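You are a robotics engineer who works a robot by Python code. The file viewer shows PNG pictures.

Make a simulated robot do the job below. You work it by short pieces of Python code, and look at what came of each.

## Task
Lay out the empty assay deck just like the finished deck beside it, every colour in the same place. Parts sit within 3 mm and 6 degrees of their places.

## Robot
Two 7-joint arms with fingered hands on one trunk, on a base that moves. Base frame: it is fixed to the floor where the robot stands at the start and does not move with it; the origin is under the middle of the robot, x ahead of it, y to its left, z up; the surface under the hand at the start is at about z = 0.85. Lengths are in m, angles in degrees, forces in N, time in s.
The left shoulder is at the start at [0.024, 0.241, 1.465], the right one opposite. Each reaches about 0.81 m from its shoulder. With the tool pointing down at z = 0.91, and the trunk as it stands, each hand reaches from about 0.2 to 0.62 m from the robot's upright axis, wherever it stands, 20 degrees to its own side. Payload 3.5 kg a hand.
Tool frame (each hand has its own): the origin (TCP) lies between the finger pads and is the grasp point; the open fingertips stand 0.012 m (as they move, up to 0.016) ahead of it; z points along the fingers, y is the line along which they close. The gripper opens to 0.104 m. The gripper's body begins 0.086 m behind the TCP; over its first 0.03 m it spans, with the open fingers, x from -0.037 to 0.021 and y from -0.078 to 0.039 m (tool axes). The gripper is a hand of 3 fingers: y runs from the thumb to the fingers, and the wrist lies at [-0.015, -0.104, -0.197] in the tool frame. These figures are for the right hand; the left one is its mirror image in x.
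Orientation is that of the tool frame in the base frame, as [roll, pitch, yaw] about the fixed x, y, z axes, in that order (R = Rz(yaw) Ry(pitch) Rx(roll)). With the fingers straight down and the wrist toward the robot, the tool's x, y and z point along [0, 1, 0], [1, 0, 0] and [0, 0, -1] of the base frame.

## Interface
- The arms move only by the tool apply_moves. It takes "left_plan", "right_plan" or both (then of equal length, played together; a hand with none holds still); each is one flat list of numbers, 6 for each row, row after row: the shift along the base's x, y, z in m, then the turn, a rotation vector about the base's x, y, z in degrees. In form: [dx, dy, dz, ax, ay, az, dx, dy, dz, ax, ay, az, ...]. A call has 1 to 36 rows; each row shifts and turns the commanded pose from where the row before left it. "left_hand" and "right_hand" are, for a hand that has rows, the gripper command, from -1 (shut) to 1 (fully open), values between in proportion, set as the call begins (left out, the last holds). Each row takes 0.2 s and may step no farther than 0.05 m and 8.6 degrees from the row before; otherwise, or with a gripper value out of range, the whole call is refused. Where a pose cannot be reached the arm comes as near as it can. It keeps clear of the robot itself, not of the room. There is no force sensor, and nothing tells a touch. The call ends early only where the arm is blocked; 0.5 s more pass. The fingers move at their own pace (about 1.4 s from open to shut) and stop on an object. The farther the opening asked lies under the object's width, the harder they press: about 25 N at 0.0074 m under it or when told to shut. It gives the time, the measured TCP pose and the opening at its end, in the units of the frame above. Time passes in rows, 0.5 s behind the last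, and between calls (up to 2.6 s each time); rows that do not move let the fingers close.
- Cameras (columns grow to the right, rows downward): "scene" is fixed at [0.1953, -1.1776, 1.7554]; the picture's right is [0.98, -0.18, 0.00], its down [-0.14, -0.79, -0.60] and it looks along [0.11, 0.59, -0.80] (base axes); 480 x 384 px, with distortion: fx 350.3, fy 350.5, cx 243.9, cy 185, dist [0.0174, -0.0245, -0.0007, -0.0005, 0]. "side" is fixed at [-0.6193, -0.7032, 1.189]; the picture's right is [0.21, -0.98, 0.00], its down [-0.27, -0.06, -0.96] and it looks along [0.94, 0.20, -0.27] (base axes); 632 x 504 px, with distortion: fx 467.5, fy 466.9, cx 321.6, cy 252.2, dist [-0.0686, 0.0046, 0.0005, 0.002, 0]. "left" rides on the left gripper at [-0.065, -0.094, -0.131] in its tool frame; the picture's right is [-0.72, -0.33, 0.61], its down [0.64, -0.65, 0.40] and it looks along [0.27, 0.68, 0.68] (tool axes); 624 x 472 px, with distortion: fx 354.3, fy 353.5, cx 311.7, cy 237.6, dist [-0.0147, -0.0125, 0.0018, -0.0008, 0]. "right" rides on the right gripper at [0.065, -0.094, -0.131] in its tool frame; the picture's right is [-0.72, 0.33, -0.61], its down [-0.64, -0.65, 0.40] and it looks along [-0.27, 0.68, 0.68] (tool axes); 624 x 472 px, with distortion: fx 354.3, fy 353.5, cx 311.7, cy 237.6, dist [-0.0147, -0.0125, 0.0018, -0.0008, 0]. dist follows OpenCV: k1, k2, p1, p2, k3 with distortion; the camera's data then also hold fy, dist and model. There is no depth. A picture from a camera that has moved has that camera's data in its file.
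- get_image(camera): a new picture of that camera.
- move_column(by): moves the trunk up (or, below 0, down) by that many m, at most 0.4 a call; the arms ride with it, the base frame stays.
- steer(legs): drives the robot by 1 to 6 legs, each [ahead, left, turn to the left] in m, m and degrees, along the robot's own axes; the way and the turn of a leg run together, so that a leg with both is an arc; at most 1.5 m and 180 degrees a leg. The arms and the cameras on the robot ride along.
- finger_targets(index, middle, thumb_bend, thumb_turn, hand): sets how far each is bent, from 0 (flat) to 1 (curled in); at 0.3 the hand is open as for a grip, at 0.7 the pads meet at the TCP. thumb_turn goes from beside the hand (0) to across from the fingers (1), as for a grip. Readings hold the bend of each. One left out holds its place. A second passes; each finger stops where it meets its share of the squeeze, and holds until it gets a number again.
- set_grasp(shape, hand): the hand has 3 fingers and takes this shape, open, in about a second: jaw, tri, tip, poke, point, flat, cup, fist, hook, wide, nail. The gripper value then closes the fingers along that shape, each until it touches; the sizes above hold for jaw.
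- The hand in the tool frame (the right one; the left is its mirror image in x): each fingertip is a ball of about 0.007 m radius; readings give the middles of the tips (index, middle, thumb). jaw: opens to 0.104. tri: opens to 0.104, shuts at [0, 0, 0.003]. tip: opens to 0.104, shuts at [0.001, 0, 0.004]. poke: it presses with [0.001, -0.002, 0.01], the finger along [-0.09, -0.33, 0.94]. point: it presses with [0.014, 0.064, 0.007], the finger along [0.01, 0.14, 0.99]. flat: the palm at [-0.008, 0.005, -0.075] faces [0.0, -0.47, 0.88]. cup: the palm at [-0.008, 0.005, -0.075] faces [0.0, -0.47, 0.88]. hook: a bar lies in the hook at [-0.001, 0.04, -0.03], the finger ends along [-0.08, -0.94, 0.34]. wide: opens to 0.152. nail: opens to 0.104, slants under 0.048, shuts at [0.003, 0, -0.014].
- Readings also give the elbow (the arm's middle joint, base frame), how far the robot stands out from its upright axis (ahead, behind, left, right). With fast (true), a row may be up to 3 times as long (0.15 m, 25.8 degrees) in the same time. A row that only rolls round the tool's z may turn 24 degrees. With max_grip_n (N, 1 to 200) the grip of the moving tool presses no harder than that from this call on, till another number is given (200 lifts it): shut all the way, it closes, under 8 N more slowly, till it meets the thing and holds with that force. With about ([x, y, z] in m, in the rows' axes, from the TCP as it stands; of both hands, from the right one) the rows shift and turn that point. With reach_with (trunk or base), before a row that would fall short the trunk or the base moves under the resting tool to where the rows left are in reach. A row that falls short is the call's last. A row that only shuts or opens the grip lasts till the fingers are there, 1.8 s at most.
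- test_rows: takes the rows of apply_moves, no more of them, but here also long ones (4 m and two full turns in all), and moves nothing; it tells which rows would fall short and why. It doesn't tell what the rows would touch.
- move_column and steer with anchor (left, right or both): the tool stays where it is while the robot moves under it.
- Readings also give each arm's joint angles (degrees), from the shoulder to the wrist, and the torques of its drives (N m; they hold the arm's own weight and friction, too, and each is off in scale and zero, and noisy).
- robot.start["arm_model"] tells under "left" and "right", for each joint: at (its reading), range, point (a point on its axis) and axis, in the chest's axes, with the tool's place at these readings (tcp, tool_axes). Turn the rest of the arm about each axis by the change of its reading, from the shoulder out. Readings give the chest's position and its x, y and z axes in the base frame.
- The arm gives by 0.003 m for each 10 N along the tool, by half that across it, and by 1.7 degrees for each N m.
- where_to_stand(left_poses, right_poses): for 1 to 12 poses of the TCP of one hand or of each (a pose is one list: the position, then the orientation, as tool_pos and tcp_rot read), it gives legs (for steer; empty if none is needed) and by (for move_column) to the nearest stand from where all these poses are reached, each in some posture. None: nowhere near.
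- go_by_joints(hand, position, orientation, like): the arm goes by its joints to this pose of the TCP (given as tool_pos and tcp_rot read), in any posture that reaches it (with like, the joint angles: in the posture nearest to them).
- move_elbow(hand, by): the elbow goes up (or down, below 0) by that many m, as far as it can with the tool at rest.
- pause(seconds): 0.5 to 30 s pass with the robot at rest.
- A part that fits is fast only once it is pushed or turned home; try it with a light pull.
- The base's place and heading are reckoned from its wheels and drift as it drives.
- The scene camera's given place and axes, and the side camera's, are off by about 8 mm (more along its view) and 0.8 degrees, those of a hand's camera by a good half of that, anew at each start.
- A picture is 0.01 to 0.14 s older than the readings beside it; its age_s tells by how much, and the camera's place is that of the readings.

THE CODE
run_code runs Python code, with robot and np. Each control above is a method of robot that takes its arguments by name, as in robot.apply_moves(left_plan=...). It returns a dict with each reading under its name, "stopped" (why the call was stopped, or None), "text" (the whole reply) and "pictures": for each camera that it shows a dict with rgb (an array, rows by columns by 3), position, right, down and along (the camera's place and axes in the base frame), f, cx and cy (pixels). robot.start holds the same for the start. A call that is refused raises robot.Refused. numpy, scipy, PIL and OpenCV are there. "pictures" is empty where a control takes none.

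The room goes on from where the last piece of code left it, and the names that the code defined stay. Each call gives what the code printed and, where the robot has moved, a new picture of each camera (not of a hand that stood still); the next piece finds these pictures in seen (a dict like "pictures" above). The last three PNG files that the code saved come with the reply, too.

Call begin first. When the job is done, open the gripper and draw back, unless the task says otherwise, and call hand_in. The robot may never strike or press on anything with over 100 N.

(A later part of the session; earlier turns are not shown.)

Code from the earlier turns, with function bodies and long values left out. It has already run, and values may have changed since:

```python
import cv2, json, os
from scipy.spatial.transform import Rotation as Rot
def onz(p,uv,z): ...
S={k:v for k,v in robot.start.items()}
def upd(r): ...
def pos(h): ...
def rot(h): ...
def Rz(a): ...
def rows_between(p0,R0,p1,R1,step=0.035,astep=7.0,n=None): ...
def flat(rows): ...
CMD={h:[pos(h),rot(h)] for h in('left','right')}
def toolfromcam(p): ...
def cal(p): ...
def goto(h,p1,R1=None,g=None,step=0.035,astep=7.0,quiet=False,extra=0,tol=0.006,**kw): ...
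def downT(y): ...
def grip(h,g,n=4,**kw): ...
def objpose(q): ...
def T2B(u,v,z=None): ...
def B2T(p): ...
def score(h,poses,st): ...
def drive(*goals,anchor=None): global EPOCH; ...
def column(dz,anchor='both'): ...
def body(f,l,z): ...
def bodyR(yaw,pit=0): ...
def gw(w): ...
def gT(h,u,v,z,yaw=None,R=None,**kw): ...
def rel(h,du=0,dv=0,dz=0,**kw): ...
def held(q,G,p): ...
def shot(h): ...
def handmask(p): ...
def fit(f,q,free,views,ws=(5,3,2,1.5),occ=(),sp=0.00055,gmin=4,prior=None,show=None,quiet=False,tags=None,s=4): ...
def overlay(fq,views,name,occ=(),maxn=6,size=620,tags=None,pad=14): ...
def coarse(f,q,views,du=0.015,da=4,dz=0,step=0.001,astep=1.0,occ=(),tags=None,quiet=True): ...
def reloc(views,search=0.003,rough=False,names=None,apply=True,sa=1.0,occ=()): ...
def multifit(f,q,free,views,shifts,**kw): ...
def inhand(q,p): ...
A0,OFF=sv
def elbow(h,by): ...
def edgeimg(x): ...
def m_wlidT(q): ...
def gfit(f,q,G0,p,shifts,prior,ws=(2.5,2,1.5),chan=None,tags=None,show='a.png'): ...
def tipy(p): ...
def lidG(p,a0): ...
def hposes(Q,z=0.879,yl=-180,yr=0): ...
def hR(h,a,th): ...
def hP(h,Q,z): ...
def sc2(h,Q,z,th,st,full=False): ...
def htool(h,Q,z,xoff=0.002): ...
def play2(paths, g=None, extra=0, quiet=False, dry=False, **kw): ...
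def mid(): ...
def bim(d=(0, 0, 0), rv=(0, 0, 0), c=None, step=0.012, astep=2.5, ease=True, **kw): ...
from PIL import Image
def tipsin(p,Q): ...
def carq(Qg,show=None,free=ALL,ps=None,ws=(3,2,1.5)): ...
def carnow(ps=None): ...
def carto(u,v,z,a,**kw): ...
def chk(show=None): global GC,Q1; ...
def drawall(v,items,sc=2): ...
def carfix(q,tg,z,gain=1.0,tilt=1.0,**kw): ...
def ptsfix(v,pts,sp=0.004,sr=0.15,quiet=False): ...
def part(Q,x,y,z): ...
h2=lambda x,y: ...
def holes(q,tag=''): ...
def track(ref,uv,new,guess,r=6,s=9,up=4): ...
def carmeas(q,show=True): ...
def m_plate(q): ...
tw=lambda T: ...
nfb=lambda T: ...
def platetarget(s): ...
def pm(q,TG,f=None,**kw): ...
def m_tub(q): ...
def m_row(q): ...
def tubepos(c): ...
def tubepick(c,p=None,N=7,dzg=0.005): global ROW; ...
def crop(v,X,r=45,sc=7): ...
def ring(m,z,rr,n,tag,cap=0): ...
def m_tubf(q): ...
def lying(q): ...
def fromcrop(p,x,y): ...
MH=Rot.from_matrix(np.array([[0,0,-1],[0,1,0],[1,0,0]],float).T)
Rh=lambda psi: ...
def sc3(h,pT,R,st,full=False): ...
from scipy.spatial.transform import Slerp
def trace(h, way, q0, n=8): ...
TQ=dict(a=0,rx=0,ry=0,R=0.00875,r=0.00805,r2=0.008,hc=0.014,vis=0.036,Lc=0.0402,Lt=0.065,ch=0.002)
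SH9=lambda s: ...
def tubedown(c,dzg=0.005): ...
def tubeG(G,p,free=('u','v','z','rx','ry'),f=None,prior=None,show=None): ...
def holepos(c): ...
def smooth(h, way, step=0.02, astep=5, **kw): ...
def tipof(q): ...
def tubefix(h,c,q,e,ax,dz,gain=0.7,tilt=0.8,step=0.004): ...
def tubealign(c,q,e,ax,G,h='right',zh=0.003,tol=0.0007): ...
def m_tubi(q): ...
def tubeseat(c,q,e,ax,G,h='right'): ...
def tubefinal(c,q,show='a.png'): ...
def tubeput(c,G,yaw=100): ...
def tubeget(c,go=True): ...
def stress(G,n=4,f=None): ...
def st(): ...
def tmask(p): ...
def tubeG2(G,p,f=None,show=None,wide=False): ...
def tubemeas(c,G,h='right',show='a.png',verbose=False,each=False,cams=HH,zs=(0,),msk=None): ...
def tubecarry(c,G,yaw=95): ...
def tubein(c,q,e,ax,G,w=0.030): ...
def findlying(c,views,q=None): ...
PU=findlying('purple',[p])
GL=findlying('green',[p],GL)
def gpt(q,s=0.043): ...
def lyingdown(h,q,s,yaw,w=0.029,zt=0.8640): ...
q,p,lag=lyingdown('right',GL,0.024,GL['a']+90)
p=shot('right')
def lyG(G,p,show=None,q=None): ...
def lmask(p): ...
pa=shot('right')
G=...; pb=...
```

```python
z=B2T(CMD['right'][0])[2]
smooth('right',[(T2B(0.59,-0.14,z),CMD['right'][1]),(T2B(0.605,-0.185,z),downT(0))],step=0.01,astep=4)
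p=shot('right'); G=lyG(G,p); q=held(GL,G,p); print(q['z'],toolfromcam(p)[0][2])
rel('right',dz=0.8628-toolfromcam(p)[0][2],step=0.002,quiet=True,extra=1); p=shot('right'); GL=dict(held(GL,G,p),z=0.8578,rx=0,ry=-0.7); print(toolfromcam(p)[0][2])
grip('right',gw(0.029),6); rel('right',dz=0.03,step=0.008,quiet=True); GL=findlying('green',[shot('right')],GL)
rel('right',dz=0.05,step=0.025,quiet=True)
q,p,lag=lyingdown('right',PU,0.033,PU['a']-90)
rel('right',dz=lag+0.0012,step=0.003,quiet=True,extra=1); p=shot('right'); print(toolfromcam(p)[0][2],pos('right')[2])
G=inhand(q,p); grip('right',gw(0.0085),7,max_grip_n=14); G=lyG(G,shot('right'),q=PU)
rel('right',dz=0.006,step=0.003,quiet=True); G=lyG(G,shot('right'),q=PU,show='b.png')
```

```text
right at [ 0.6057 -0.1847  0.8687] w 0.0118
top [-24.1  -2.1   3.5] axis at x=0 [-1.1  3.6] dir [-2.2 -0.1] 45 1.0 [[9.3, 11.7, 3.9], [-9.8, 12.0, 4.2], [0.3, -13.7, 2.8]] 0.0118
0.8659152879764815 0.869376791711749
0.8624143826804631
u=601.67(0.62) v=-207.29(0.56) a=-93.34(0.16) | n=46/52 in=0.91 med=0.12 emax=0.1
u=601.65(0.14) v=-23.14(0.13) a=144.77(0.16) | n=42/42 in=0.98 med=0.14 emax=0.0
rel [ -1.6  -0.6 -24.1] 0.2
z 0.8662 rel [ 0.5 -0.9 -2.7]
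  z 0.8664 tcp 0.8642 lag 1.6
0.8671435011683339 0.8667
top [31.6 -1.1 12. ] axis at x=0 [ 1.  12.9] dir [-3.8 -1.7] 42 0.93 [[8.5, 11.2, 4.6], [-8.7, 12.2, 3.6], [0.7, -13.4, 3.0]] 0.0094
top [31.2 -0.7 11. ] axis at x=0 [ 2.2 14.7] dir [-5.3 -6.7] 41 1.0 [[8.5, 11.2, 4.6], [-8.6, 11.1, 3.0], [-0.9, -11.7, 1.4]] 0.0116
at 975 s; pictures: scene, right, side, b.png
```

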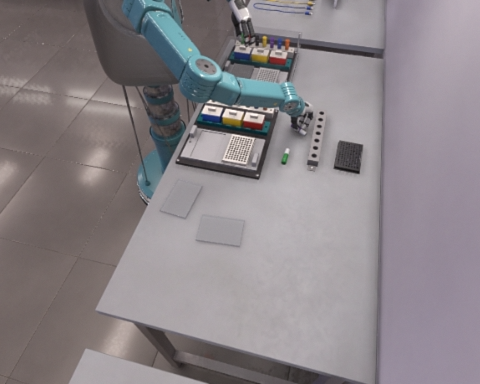

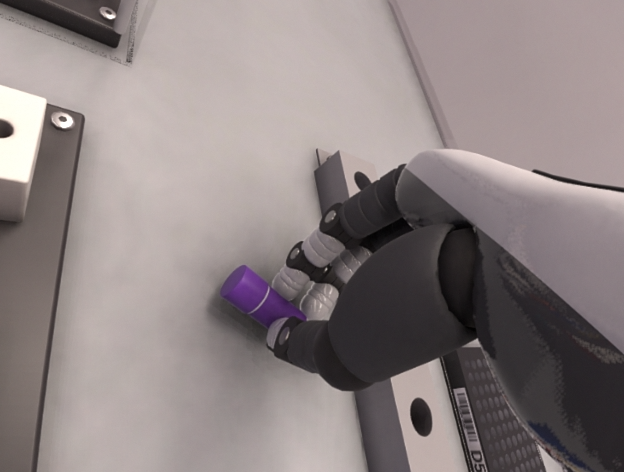

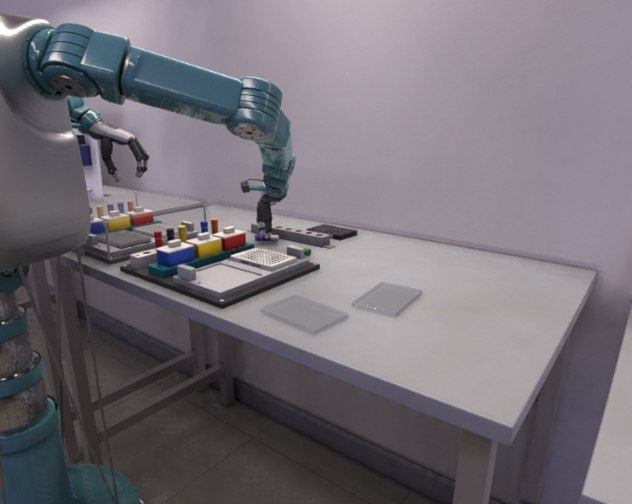

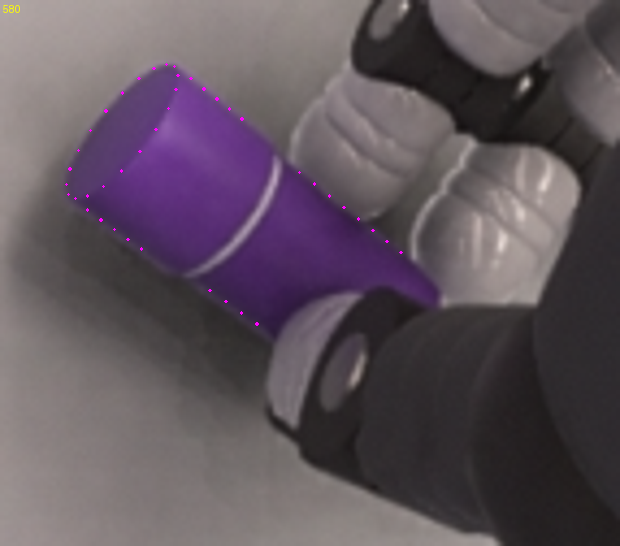

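```python
rel('right',dz=-0.005,step=0.003,quiet=True); grip('right',gw(0.029),6); rel('right',dz=0.022,step=0.008,quiet=True)
def zmeas(h): p=shot(h); return 0.5*(toolfromcam(p)[0][2]+pos(h)[2]),p
def lyingdown(h,q,s,yaw,w=0.029,go=True):
    g=gpt(q,s)
    if go:
        r=gT(h,g[0],g[1],0.95,yaw,g=gw(w),quiet=True); assert not r['bad']
    r=gT(h,g[0],g[1],0.888,yaw,step=0.015,quiet=True,extra=1); assert not r['bad']
    p=shot(h); q=coarse(lying,q,[p],0.006,6,step=0.001,astep=1.5); q=fit(lying,q,['u','v','a'],[p],ws=(2.5,1.5,1.5),sp=0.0001); assert q['_in']>0.75 and q['_n']>28
    g=gpt(q,s); tp,tR=toolfromcam(p); d=g-B2T(tp); da=(q['a']+90-yaw+90)%180-90; print('rel',np.round(d*1000,1),round(da,1))
    goto(h,CMD[h][0]+Rz(A0).apply([d[0],d[1],0.8655-B2T(tp)[2]]),Rz(da)*CMD[h][1],step=0.006,quiet=True,extra=1)
    z,p=zmeas(h); zs=[z]; print('z',round(z,4),'rel',np.round((g-B2T(toolfromcam(p)[0]))*1000,1))
    for i in range(7):
        rel(h,dz=-0.0015,step=0.002,quiet=True,extra=1); z,p=zmeas(h); zs.append(z)
        if len(zs)>=3 and z<0.8645 and zs[-3]-z<0.0012: break
        if z<0.8605: break
    zc=np.mean(zs[-2:]); lag=zc-(zs[0]-0.0015*(len(zs)-1)); print('zs',np.round(zs,4),'lag',round(lag*1000,1))
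    rel(h,dz=max(lag,0)+0.0008,step=0.003,quiet=True,extra=1); z,p=zmeas(h); print('eased to',round(z,4))
    if z>zc+0.0016: rel(h,dz=zc+0.0007-z,step=0.002,quiet=True,extra=1); z,p=zmeas(h); print('eased to',round(z,4))
    return q,p
q,p=lyingdown('right',PU,0.033,PU['a']-90,go=False); PU=q
G=inhand(q,p); grip('right',gw(0.0085),7,max_grip_n=14); G=lyG(G,shot('right'),q=PU)
rel('right',dz=0.006,step=0.003,quiet=True); G=lyG(G,shot('right'),q=PU,show='b.png')
```

```text
u=599.41(0.13) v=-27.24(0.13) a=148.10(0.15) | n=52/53 in=1.00 med=0.15 emax=0.0
rel [ -3.1  -3.1 -24.6] 3.5
z 0.8661 rel [-0.7 -0.  -2.7]
zs [0.8661 0.8647 0.8624 0.8625 0.8625] lag 2.3
eased to 0.8626
top [32.3  1.1  5.7] axis at x=0 [1.4 5.9] dir [-0.4 -0.4] 41 0.95 [[9.1, 12.6, 4.4], [-8.7, 13.0, 2.5], [-0.3, -12.6, 2.0]] 0.015
top [32.4  0.6  5.2] axis at x=0 [0.8 5.4] dir [-0.2 -0.4] 44 0.93 [[9.1, 12.6, 4.4], [-8.7, 13.0, 2.5], [-0.3, -12.6, 2.0]] 0.0149
at 987 s; pictures: scene, right, side, b.png
```

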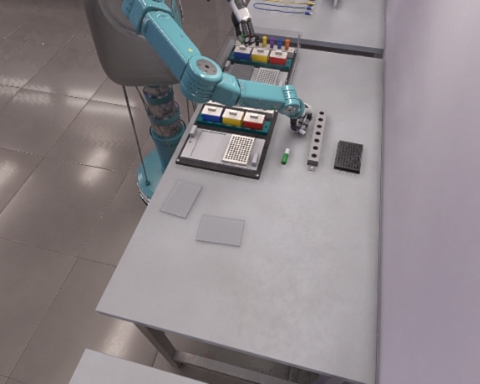

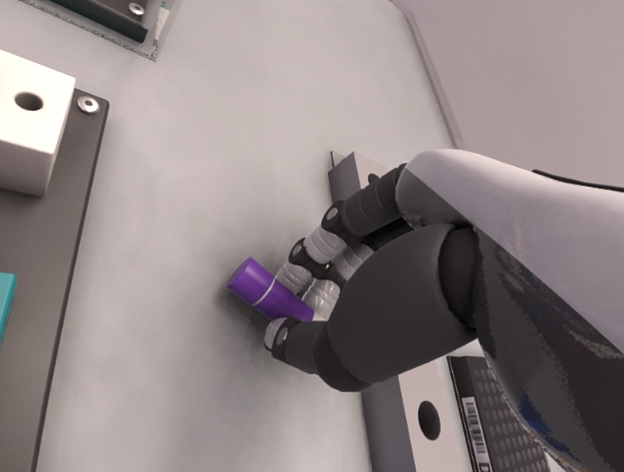

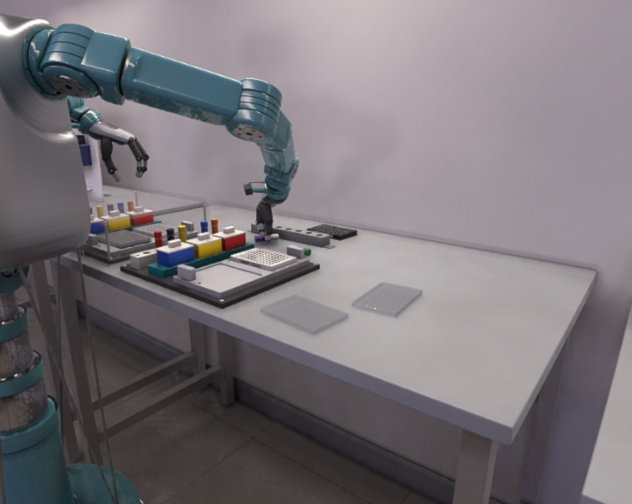

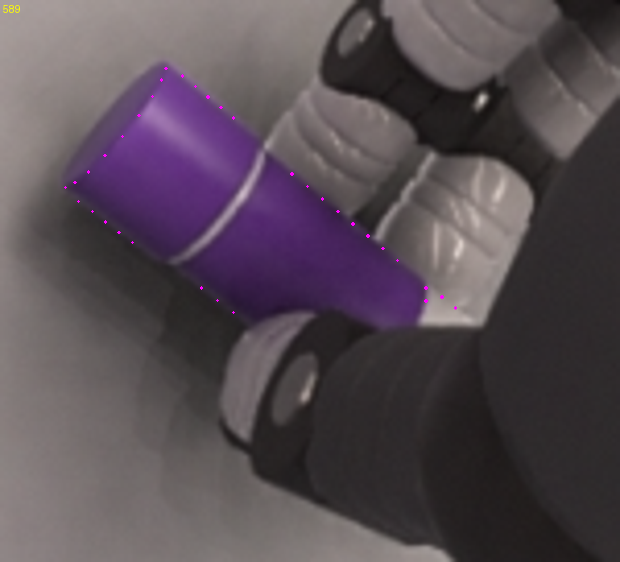

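```python
z=B2T(CMD['right'][0])[2]
smooth('right',[(T2B(0.60,-0.055,z),downT(122))],step=0.01,astep=4)
p=shot('right'); G=lyG(G,p,q=PU); zz,p=zmeas('right')
rel('right',dz=0.8628-zz,step=0.002,quiet=True,extra=1); zz,p=zmeas('right'); PU=dict(held(PU,G,p),z=0.8578,rx=0,ry=-0.7); print(zz)
grip('right',gw(0.029),6); rel('right',dz=0.03,step=0.008,quiet=True); PU=findlying('purple',[shot('right')],PU)
rel('right',dz=0.06,step=0.025,quiet=True)
S3=(0.01,-0.10,0,-0.19)
RH=lambda phi: Rz(A0+phi)*MH
HO=(0.575,-0.27,1.015)
for st_ in[S3,(0.01,-0.15,0,-0.19),(0.01,-0.2,-5,-0.19),(0.01,-0.2,5,-0.19)]:
    print(st_,'pickP',sc3('left',gpt(PU),downT(PU['a']+90),st_),'pickG',sc3('left',gpt(GL),downT(GL['a']+90),st_),'hold',sc3('left',HO,RH(-90),st_,True),
      'take',sc3('right',(HO[0],HO[1],HO[2]+0.03),downT(90),st_),sc3('right',(HO[0],HO[1],HO[2]+0.09),downT(90),st_),'put',score('right',[((0.294,0.007,0.915),95),((0.294,0.007,0.96),95),((0.426,0.007,0.915),90),((0.426,0.007,0.99),90)],st_))
```

```text
right at [ 0.6006 -0.0543  0.8695] w 0.0149
top [32.   1.1  5.7] axis at x=0 [1.  5.8] dir [ 0.1 -0.2] 38 0.82 [[8.0, 13.3, 4.1], [-8.7, 13.0, 2.5], [-0.3, -12.6, 2.0]] 0.0149
0.8626158233306388
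u=572.16(0.56) v=-70.64(0.62) a=211.71(0.21) | n=38/40 in=0.95 med=0.25 emax=0.4
(0.01, -0.1, 0, -0.19) pickP -17 pickG -46 hold (20, [62, -2, -100, 42, -110, -26, -85], [0.29, 0.1, 1.13]) take 22 22 put [35. 35. 28. 30.]
(0.01, -0.15, 0, -0.19) pickP 3 pickG 16 hold (30, [62, 8, -100, 53, -109, -26, -87], [0.3, 0.1, 1.13]) take 22 22 put [25. 26. 18. 21.]
(0.01, -0.2, -5, -0.19) pickP 24 pickG 36 hold (47, [60, 24, -95, 68, -107, -26, -93], [0.31, 0.11, 1.13]) take -18 -17 put [  10.   11. -256.    1.]
(0.01, -0.2, 5, -0.19) pickP -86 pickG 17 hold (30, [60, 8, -93, 50, 45, 26, 112], [0.27, 0.08, 1.12]) take 33 33 put [21. 21. 15. 17.]
at 997 s; pictures: scene, right, side
```

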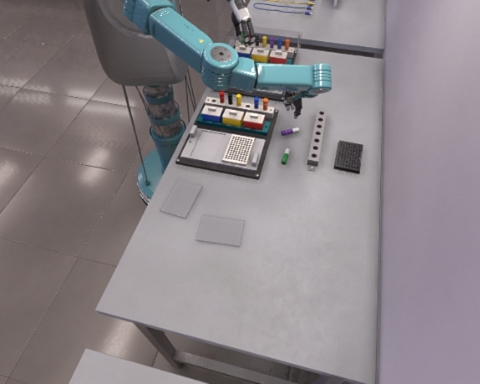

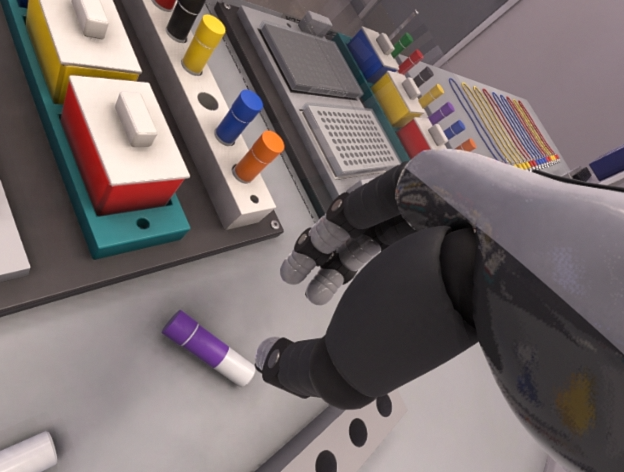

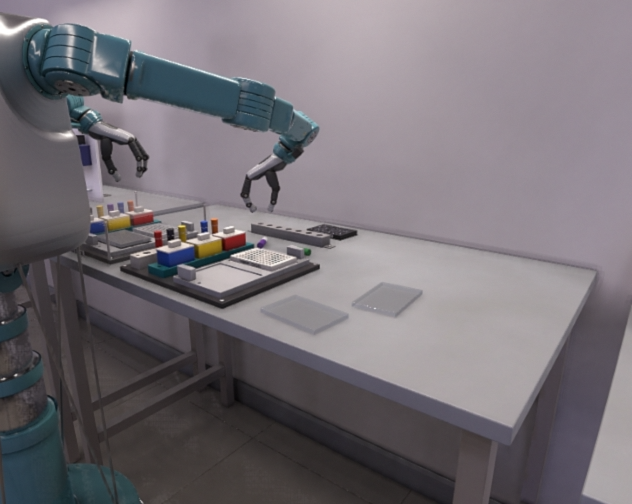

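```python
smooth('right',[(T2B(0.56,-0.10,1.02),downT(100)),(body(0.44,-0.28,1.05),bodyR(55,0))],step=0.035,astep=7)
r=goto('left',body(0.42,0.20,1.09),bodyR(-30,0))
r=upd(robot.set_grasp(shape='tri',hand='left')); grip('left',gw(0.029),4)
drive((0.01,0.12,0),(0.01,-0.16,0)); column(-0.21)
pl=shot('left'); pr=shot('right'); reloc([pl,pr],rough=True)
print(B2T(pos('left')),B2T(pos('right')),S['left_fingertips'])
g=gpt(PU,0.044); Rp=downT(PU['a']+90)
way=[(T2B(g[0],g[1],0.96),Rp),(T2B(*g),Rp),(T2B(g[0],g[1],0.93),Rp),(T2B(0.595,-0.16,0.96),downT(0)),(T2B(0.585,-0.2,1.015),downT(0)),(T2B(*HO),RH(-90))]
def longtest(h,way):
    rows=[]; p0,R0=CMD[h]
    for p,R in way: rows+=rows_between(p0,R0,p,R,0.1,25); p0,R0=p,R
    t=robot.test_rows(**{h+'_plan':flat(rows)}); return t['text'] if isinstance(t,dict) else t
print(longtest('left',way))
```

```text
right at [0.5219 0.0437 1.0495] w 0.0313
left err mm [ 0.  -0.8 -0.2] deg [-0.36 -0.03  0.1 ] w 0.0355
stand [ 0.002 -0.167  0.119 -0.187] 
stand [ 0.002 -0.167  0.119 -0.208] 
rough -0.003 -0.003 -0.5
reloc [-0.02  0.05  0.15] +- [0.43 0.44 0.03] 0fFR:0.4 0eFL:0.3 1eFR:0.5 edges 758 0.27 e [ 0.   0.3  0.4 -0.  -0.3  0.5]
[0.43111447 0.03053846 1.0894    ] [ 0.45224155 -0.44716477  1.0502    ] [[-0.0091, 0.0211, 0.0035], [0.0092, 0.0206, 0.004], [0.0004, -0.0229, 0.0029]]
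every row is in reach
left fingertips at the last pose, as now bent (base frame): [[0.413, -0.492, 1.025], [0.413, -0.492, 1.007], [0.374, -0.474, 1.016]]
at 1009 s; pictures: scene, right, left, side
```

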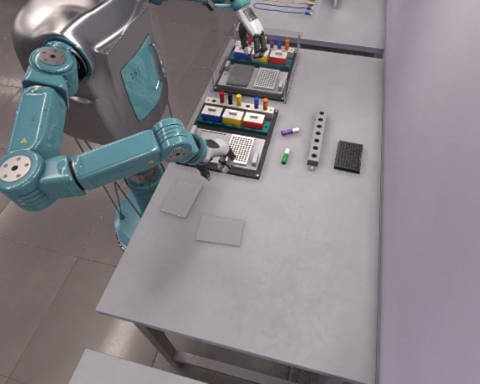

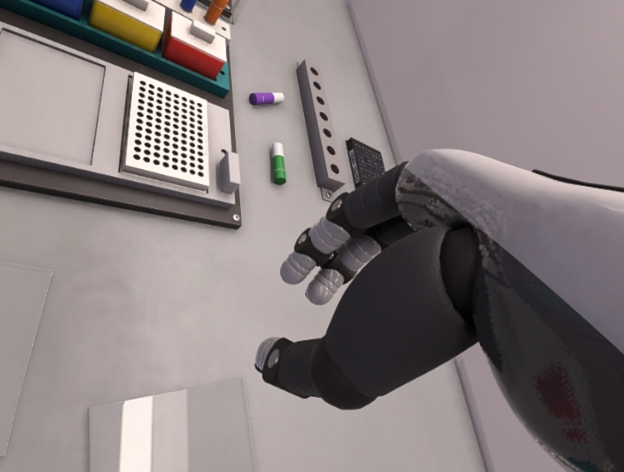

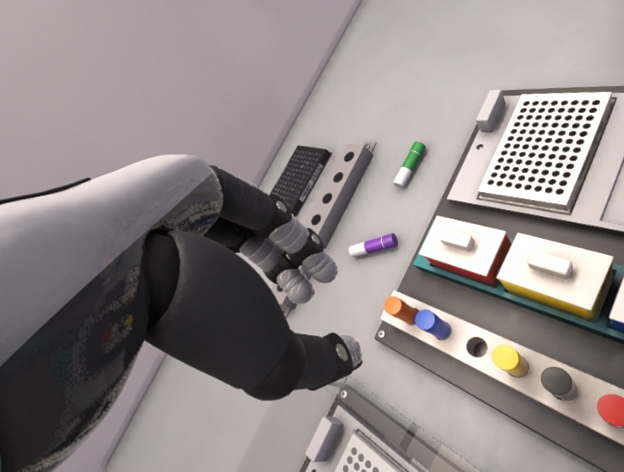

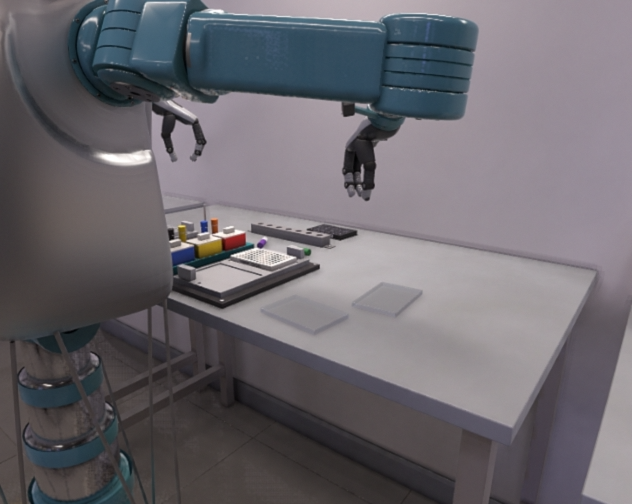

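```python
def lst(h='left'):
    el=B2T(np.array(S[h+'_elbow'])); wr=B2T(pos(h)+rot(h).apply([0.015*(1 if h=='left' else -1),-0.104,-0.197])); print(h,np.round(B2T(pos(h)),3),'wrist',np.round(wr,3),'elbow',np.round(el,3),S[h+'_joint angles']); return el,wr
r=gT('left',0.585,-0.19,1.02,0); lst()
sl=Slerp([0,1],Rot.concatenate([downT(0),RH(-90)])); P0=np.array([0.585,-0.19,1.02])
for t in(0.25,0.5,0.75,1.0):
    r=goto('left',T2B(*(P0+(np.array(HO)-P0)*t)),sl(t),quiet=True); el,wr=lst()
    if el[2]<1.03 or r['bad']: break
```

```text
left err mm [0.3 2.2 1.4] deg [ 0.16  0.37 -0.13] w 0.0275
left [ 0.584 -0.188  1.021] wrist [ 0.482 -0.173  1.219] elbow [0.338 0.05  1.135] [68.8, 0.3, -58.2, 76.9, 23.0, -91.3, 55.5]
left [ 0.582 -0.211  1.02 ] wrist [ 0.479 -0.12   1.196] elbow [0.316 0.086 1.093] [59.9, 6.2, -50.0, 85.7, 28.0, -77.6, 61.2]
left [ 0.58  -0.23   1.019] wrist [ 0.477 -0.08   1.149] elbow [0.284 0.098 1.05 ] [49.1, 8.3, -42.1, 88.6, 33.6, -59.9, 62.3]
left [ 0.576 -0.251  1.018] wrist [ 0.473 -0.063  1.079] elbow [0.257 0.107 1.022] [41.9, 9.9, -41.3, 84.5, 48.0, -35.4, 59.0]
at 1015 s; pictures: scene, left, side
```

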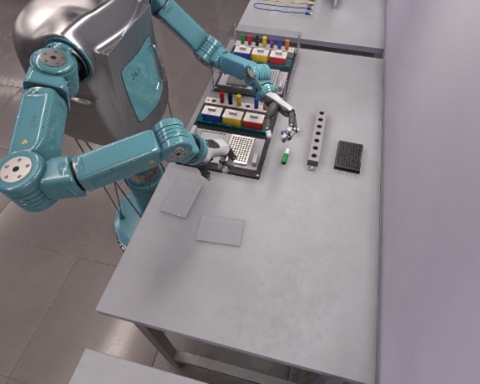

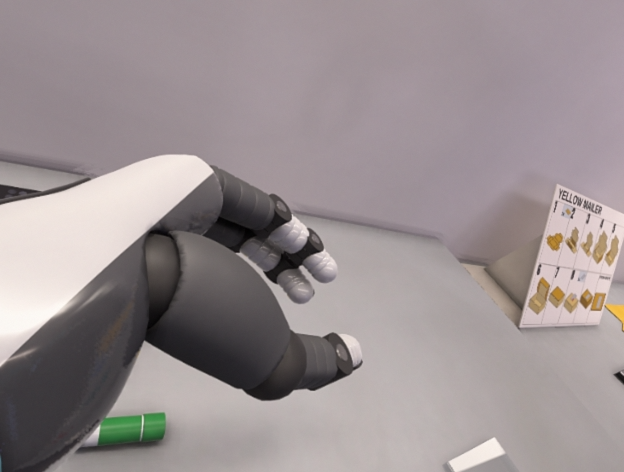

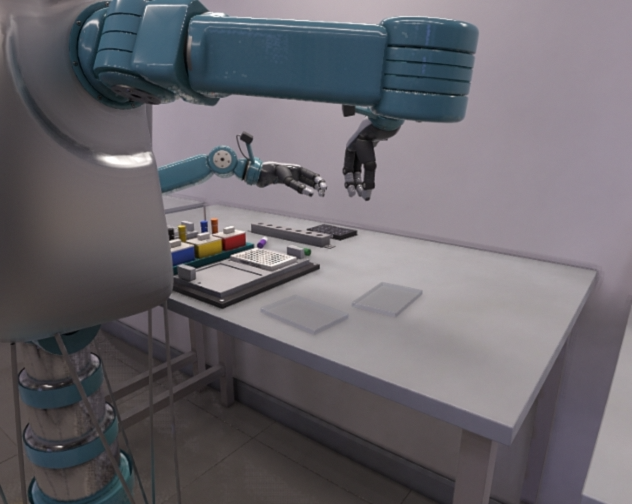

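```python
elbow('left',0.17); el,wr=lst()
if el[2]>1.12:
    r=goto('left',T2B(*HO),RH(-90),quiet=True,astep=4); el,wr=lst()
```

```text
left hand out of reach, approached as far as the arm can: row 1
[80.3, 22.7, -101.7, 84.5, -13.2, -13.4, 170.7] [0.34 0.16 1.17]
left [ 0.576 -0.251  1.018] wrist [ 0.473 -0.063  1.079] elbow [0.337 0.162 1.173] [80.3, 22.7, -101.7, 84.5, -13.2, -13.4, 170.7]
left [ 0.576 -0.27   1.017] wrist [ 0.471 -0.073  1.002] elbow [0.27  0.115 1.036] [46.7, 13.0, -60.3, 72.1, -20.9, 6.4, 152.1]
at 1019 s; pictures: scene, left, side
```

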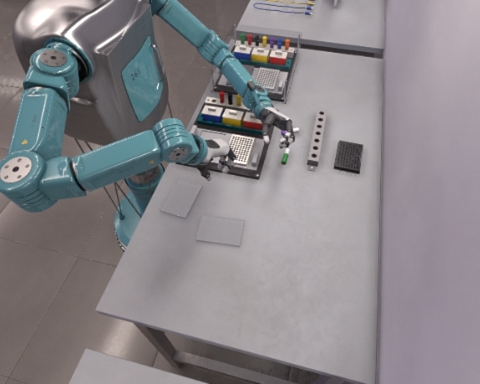

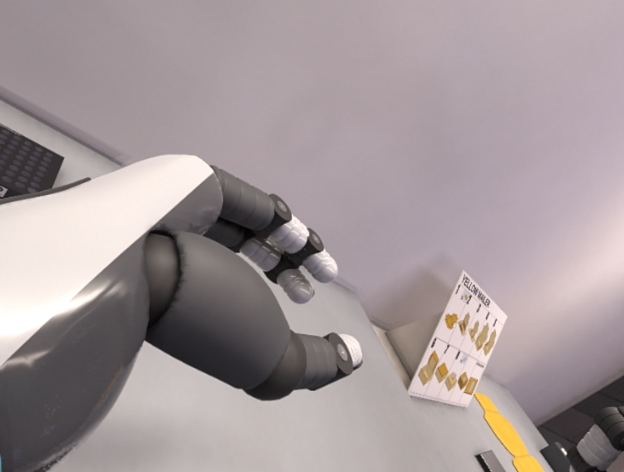

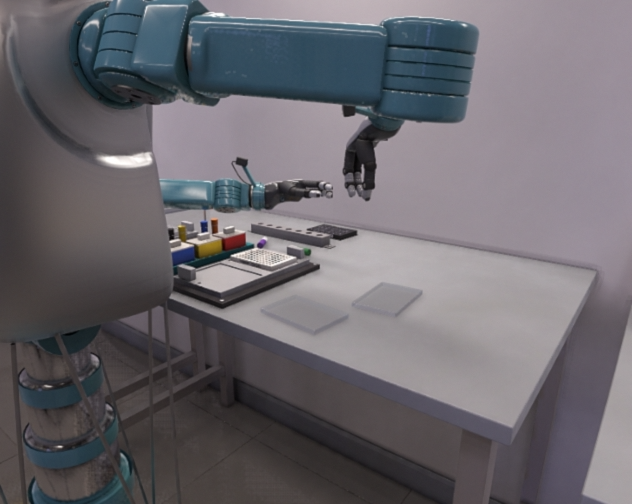

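```python
rel('left',dz=0.04,step=0.02,quiet=True); lst()
for t in(0.8,0.6,0.4,0.2,0.0):
    r=goto('left',T2B(*(P0+(np.array(HO)-P0)*t+[0,0,0.04])),sl(t),quiet=True,astep=5); el,wr=lst()
    if el[2]<1.03 or r['bad']: break
```

```text
left [ 0.575 -0.27   1.055] wrist [ 0.47  -0.073  1.04 ] elbow [0.284 0.136 1.058] [52.5, 16.8, -65.5, 79.1, -17.0, -0.2, 155.6]
left [ 0.577 -0.254  1.057] wrist [ 0.472 -0.062  1.103] elbow [0.325 0.175 1.153] [74.7, 24.5, -89.4, 87.7, 7.5, -13.7, 145.6]
left [ 0.578 -0.238  1.057] wrist [ 0.475 -0.07   1.161] elbow [0.348 0.16  1.26 ] [98.8, 21.7, -112.2, 90.8, 28.5, -20.1, 140.0]
left [ 0.58  -0.222  1.057] wrist [ 0.476 -0.094  1.207] elbow [0.347 0.112 1.344] [115.8, 11.3, -128.9, 89.6, 53.2, -22.3, 127.2]
left [ 0.581 -0.206  1.059] wrist [ 0.477 -0.132  1.242] elbow [0.348 0.088 1.354] [117.7, 7.3, -124.0, 85.6, 74.2, -39.9, 99.0]
left [ 0.584 -0.19   1.061] wrist [ 0.48  -0.175  1.258] elbow [0.349 0.058 1.336] [115.0, 2.2, -116.5, 78.1, 76.5, -60.7, 83.5]
at 1026 s; pictures: scene, left, side
```

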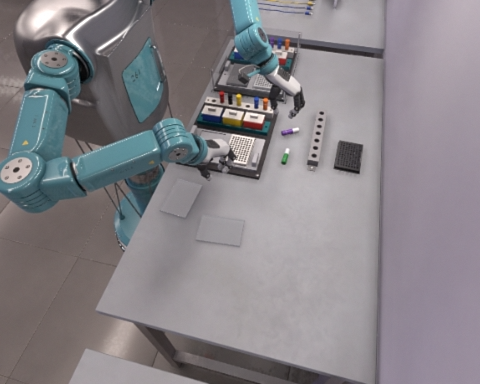

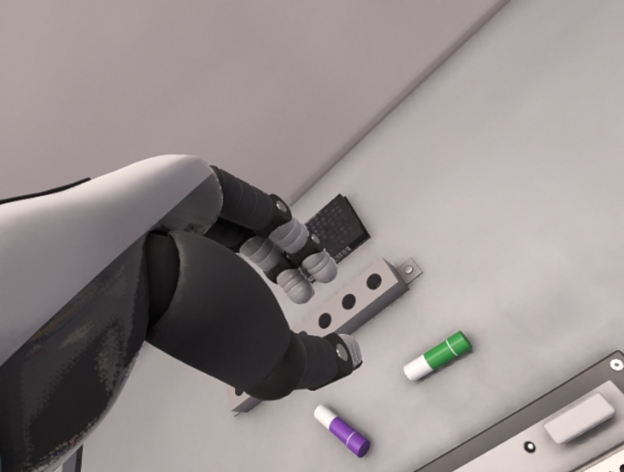

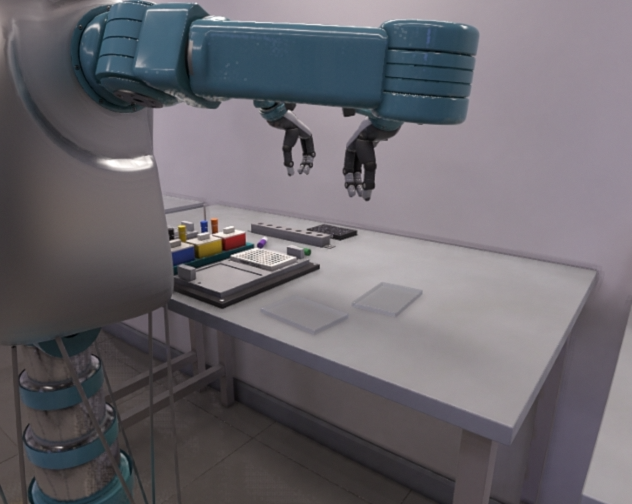

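```python
yl=(PU['a']+90+180)%360-180; g=gpt(PU,0.046)
r=gT('left',g[0],g[1],1.0,yl,quiet=True); lst()
r=gT('left',g[0],g[1],0.94,yl,quiet=True,step=0.02); el,wr=lst(); assert el[2]>1.1 and not r['bad']
q,p=lyingdown('left',PU,0.046,yl,go=False); PU=q; lst()
GLf=inhand(q,p); grip('left',gw(0.0085),7,max_grip_n=14); GLf=lyG(GLf,shot('left'),q=PU)
rel('left',dz=0.006,step=0.003,quiet=True); GLf=lyG(GLf,shot('left'),q=PU)
for i in range(2):
    upd(robot.apply_moves(left_plan=[0,0,0.004,0,0,0, 0,0,-0.004,0,0,0]*6)); pb=shot('left'); GLf=lyG(GLf,pb,show='b.png',q=PU)
```

```text
left [ 0.611 -0.046  1.   ] wrist [0.569 0.051 1.196] elbow [0.337 0.197 1.242] [95.6, 29.7, -100.7, 68.6, 110.8, -45.9, -27.8]
left [ 0.611 -0.047  0.941] wrist [0.568 0.05  1.138] elbow [0.341 0.188 1.211] [89.0, 27.6, -101.5, 64.4, 110.4, -41.0, -31.8]
u=572.05(0.14) v=-72.51(0.13) a=211.54(0.13) | n=59/59 in=0.86 med=0.13 emax=0.0
rel [ -0.2  -3.4 -25. ] -0.2
z 0.8652 rel [ 0.5 -1.5 -1.2]
zs [0.8652 0.8638 0.8619 0.8617 0.8609] lag 2.0
eased to 0.8621
left [ 0.61  -0.05   0.862] wrist [0.567 0.046 1.059] elbow [0.338 0.164 1.162] [79.6, 22.8, -100.4, 54.3, 112.7, -36.5, -41.0]
top [-45.8  -0.1   3. ] axis at x=0 [1.1 4.4] dir [-1.5 -1.8] 49 0.92 [[-8.0, 13.3, 4.0], [9.5, 13.4, 3.0], [0.3, -11.1, 1.9]] 0.0152
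top [-46.2  -1.2   2.8] axis at x=0 [0.7 4. ] dir [-2.3 -1.5] 49 0.96 [[-8.0, 13.3, 4.0], [9.5, 13.4, 3.0], [0.3, -11.1, 1.9]] 0.0151
top [-46.2  -1.7   2. ] axis at x=0 [0.6 4.2] dir [-2.9 -2.7] 49 0.94 [[-8.0, 13.4, 3.8], [9.3, 14.4, 4.1], [0.3, -11.1, 1.9]] 0.0141
top [-46.4  -1.4   1.9] axis at x=0 [0.5 4.1] dir [-2.4 -2.7] 50 0.96 [[-7.9, 12.8, 4.1], [7.2, 13.7, 3.8], [-0.9, -12.7, 2.0]] 0.0142
at 1044 s; pictures: scene, left, side, b.png
```

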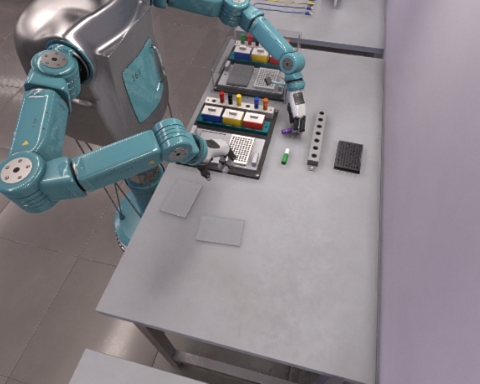

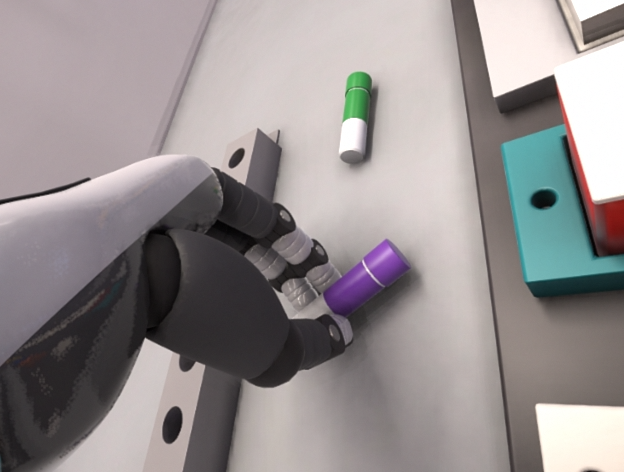

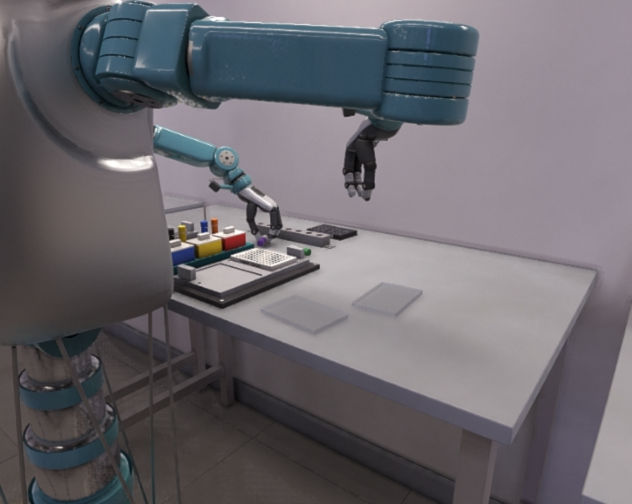

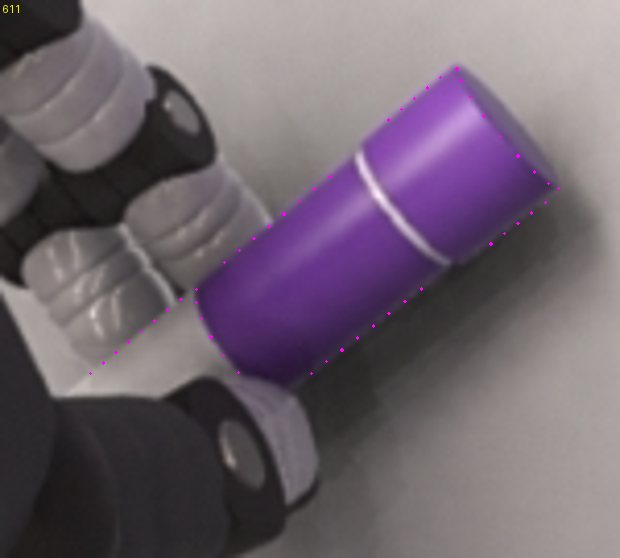

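```python
def tiltup(qq,GLf,yl):
    p=B2T(CMD['left'][0])
    smooth('left',[(T2B(p[0],p[1],0.92),CMD['left'][1]),(T2B(0.595,-0.17,0.95),downT(0))],step=0.012,astep=3.5); lst(); GLf=lyG(GLf,shot('left'),q=qq)
    for t in(0.3,0.61):
        smooth('left',[(T2B(0.59,-0.17-0.14*t,0.95+0.03*t),sl(t))],step=0.012,astep=3.5); el,wr=lst(); GLf=lyG(GLf,shot('left'),q=qq,show='b.png')
        assert el[2]>1.04
    return GLf
GLf=tiltup(PU,GLf,yl)
```

```text
left at [ 0.5956 -0.1703  0.9505] w 0.0142
left [ 0.596 -0.17   0.95 ] wrist [ 0.491 -0.155  1.147] elbow [0.365 0.074 1.247] [97.5, 5.0, -113.5, 74.7, 58.1, -59.2, 86.3]
top [-47.3  -1.1   1.9] axis at x=0 [1.1 4.9] dir [-2.7 -3.6] 52 0.9 [[-7.9, 12.8, 4.1], [7.2, 13.7, 3.8], [-0.9, -12.7, 2.0]] 0.0142
left at [ 0.5915 -0.2122  0.9589] w 0.0141
left [ 0.591 -0.212  0.959] wrist [ 0.488 -0.11   1.128] elbow [0.358 0.124 1.218] [90.1, 14.7, -105.9, 80.9, 48.4, -40.7, 99.7]
top [-46.1   0.2   3.4] axis at x=0 [0.4 4.4] dir [-0.2 -1.3] 48 0.98 [[-7.9, 12.8, 4.1], [8.7, 13.7, 3.8], [-0.9, -12.7, 2.0]] 0.0141
left at [ 0.5903 -0.2558  0.9706] w 0.0141
left [ 0.59  -0.256  0.971] wrist [ 0.487 -0.086  1.072] elbow [0.335 0.136 1.142] [74.3, 18.0, -92.3, 77.7, 32.1, -20.1, 112.3]
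top [-45.9   0.6   3.8] axis at x=0 [0.8 5. ] dir [-0.2 -1.4] 49 1.0 [[-7.9, 12.8, 4.1], [8.7, 13.7, 3.8], [-0.9, -12.7, 2.0]] 0.0141
at 1053 s; pictures: scene, left, side, b.png
```

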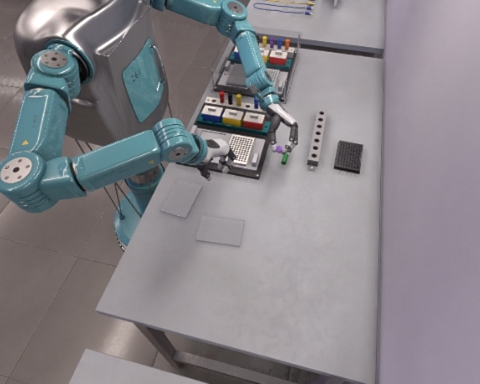

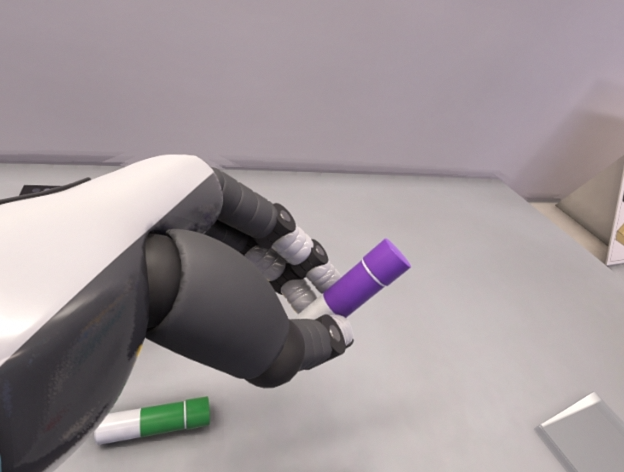

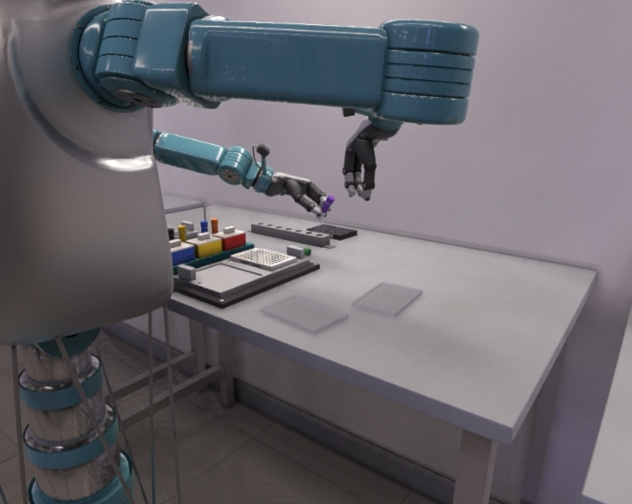

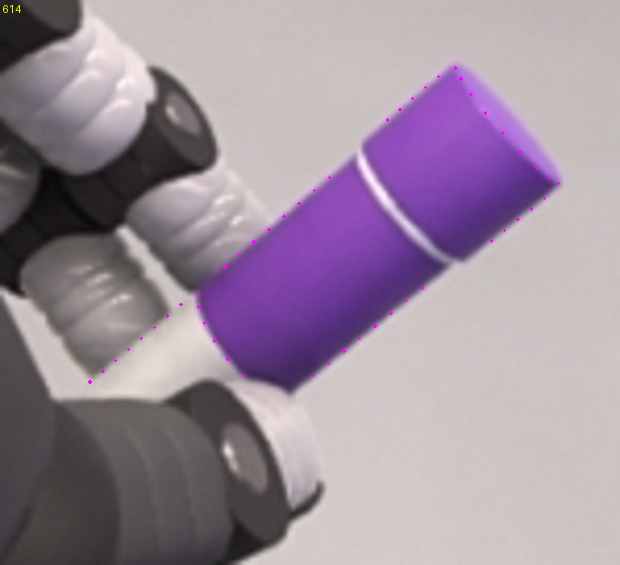

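```python
def fromlying(G,p):
    tp,tR=toolfromcam(p); top=tp+tR.apply(G[0]); c=(tR*G[1]).apply([1,0,0]); return top,c,tR
def takeR(c,tRl):
    z=-c; y=-tRl.apply([0,0,1]); y-=z*(y@z); y/=np.linalg.norm(y); return Rot.from_matrix(np.c_[np.cross(y,z),y,z])
def upq(top,c):
    T=B2T(top); cT=Rz(-A0).apply(c); rv=np.cross([0,0,1],cT); rv=rv/np.linalg.norm(rv)*np.degrees(np.arccos(cT[2])); return dict(TQ,u=T[0],v=T[1],z=T[2],a=0,rx=rv[0],ry=rv[1])
def homeas(q,show='a.png'):
    pl=shot('left'); pr=shot('right'); V=[lmask(pl),tmask(pr) if S['right_grip_width']<0.02 else pr]
    q=multifit(m_tubi,q,['u','v','z','rx','ry'],V,SH9(0.0015),ws=(3,2,1.5),prior=dict(rx=3,ry=3,z=0.003,u=0.003,v=0.003),sp=0.0012)
    t,R=objpose(q); tp,tR=toolfromcam(pr); d=tR.inv().apply(t-q['_e'][1]-tp); ax=(tR.inv()*R).apply([0,0,-1])
    print('top in right tool',np.round(d*1000,1),'axis',np.round(np.degrees(ax[:2]),1),q['_n'],round(q['_in'],2),'e',np.round(q['_e'][1]*1000,1))
    if show: overlay([(m_tubi,q)],[dict(cal(v),position=cal(v)['position']+q['_e'][k],fixed=True) for k,v in enumerate(V)],show)
    return q,d,ax,pr
def takeapproach(GLf):
    top,c,tRl=fromlying(GLf,shot('left')); Rr=takeR(c,tRl); print(B2T(top),Rz(-A0).apply(c))
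    print(longtest('right',[(top+c*0.09,Rr),(top+c*0.03,Rr),(top-c*0.0145,Rr)])[:120])
    grip('right',gw(0.034),3)
    smooth('right',[(top+c*0.09,Rr)],step=0.03,astep=6); lst('right')
    smooth('right',[(top+c*0.032,Rr)],step=0.012,astep=6)
    return homeas(upq(top,c))
q,d,ax,pr=takeapproach(GLf)
```

```text
[ 0.59154411 -0.28504844  1.0031537 ] [ 0.00174459 -0.55339197  0.83291913]
every row is in reach
right fingertips at the last pose, as now bent (base frame): [[0.408, -0.473, 0.999], [0.424, -0.4
right at [ 0.5929 -0.3353  1.0776] w 0.0359
right [ 0.593 -0.335  1.078] wrist [ 0.608 -0.532  1.183] elbow [ 0.33  -0.539  1.179] [77.0, 29.9, -54.8, 41.8, 130.7, -85.6, -83.6]
right at [ 0.5926 -0.3039  1.031 ] w 0.0359
top in right tool [ 1.8  1.8 32.6] axis [-0.5  0.8] 65 0.95 e [-0.3 -0.7 -0.7]
at 1059 s; pictures: scene, right, side, a.png
```

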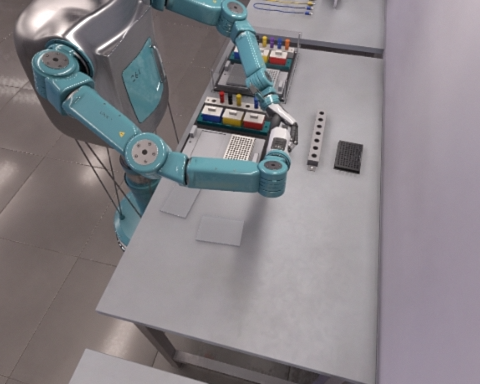

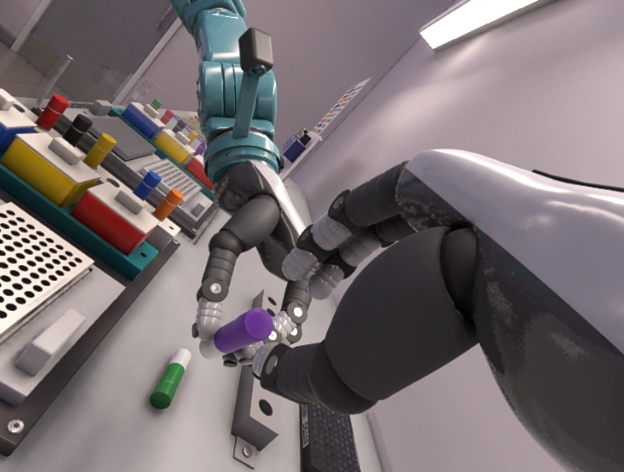

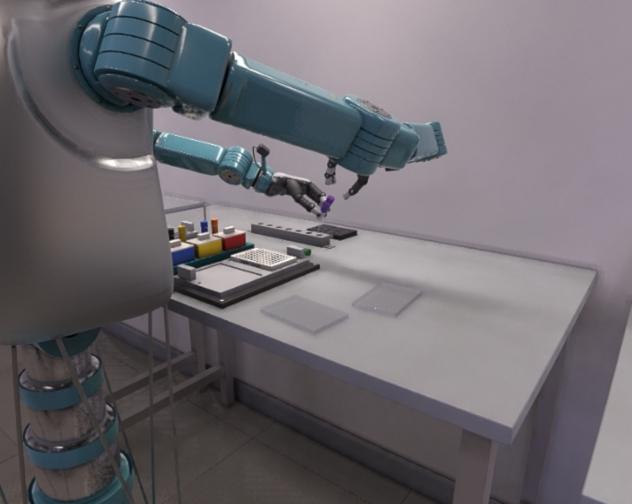

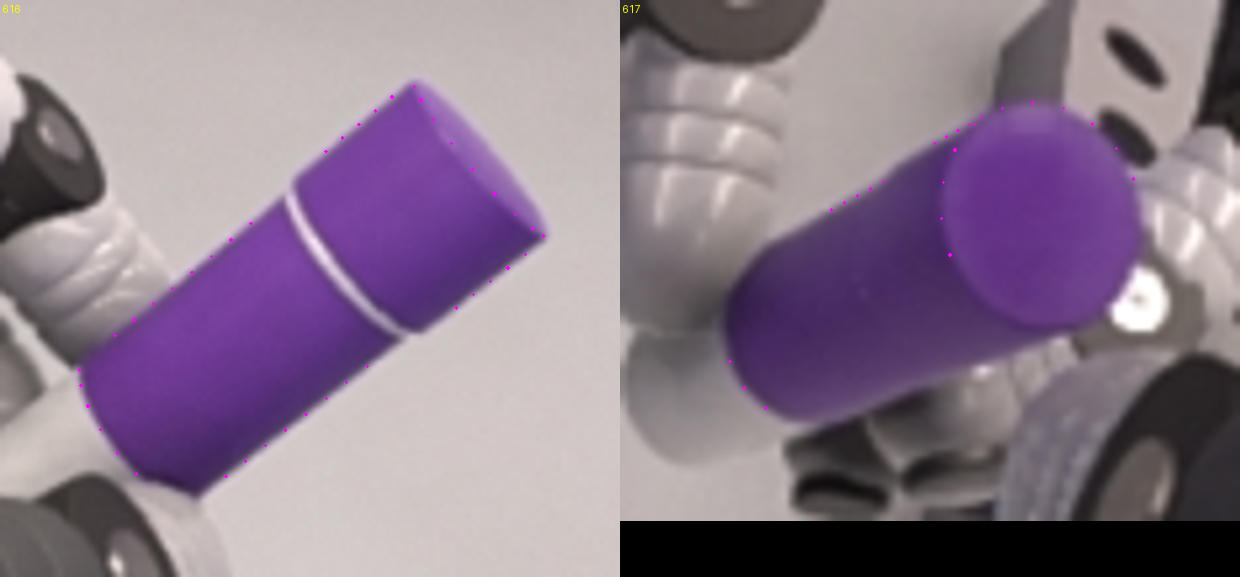

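```python
def rtool(h,d,**kw): return goto(h,CMD[h][0]+CMD[h][1].apply(d),**kw)
def takein(q,d):
    rtool('right',d-[0,0.0012,0.002],step=0.008,quiet=True,extra=1); q,d,ax,pr=homeas(q)
    rtool('right',(d-[0,0.0012,-0.015])*[0.7,0.7,1],step=0.006,quiet=True,extra=1); q,d,ax,pr=homeas(q)
    for i in range(2):
        if abs(d[0])<0.0009 and abs(d[1]-0.0012)<0.0013 and abs(d[2]+0.015)<0.002: break
        rtool('right',(d-[0,0.0012,-0.015])*0.65,step=0.006,quiet=True,extra=1); q,d,ax,pr=homeas(q)
    return q,d,ax,pr
q,d,ax,pr=takein(q,d)
pl=shot('left'); Image.fromarray(np.hstack([cv2.resize(pl['rgb'][170:390,250:470],None,fx=3,fy=3,interpolation=cv2.INTER_CUBIC),cv2.resize(pr['rgb'][200:420,170:390],None,fx=3,fy=3,interpolation=cv2.INTER_CUBIC)])).save('b.png')
```

```text
top in right tool [-1.4  0.8  2.4] axis [-0.1  0.9] 59 0.93 e [-0.6 -0.2 -0.7]
top in right tool [ -1.4   3.2 -14.3] axis [-0.4 -0.2] 48 0.96 e [-1.  -0.8 -0.8]
top in right tool [  0.7   1.  -16.6] axis [-0.2 -0.4] 47 0.96 e [-0.2 -0.3 -0.8]
at 1061 s; pictures: scene, right, side, a.png, b.png
```

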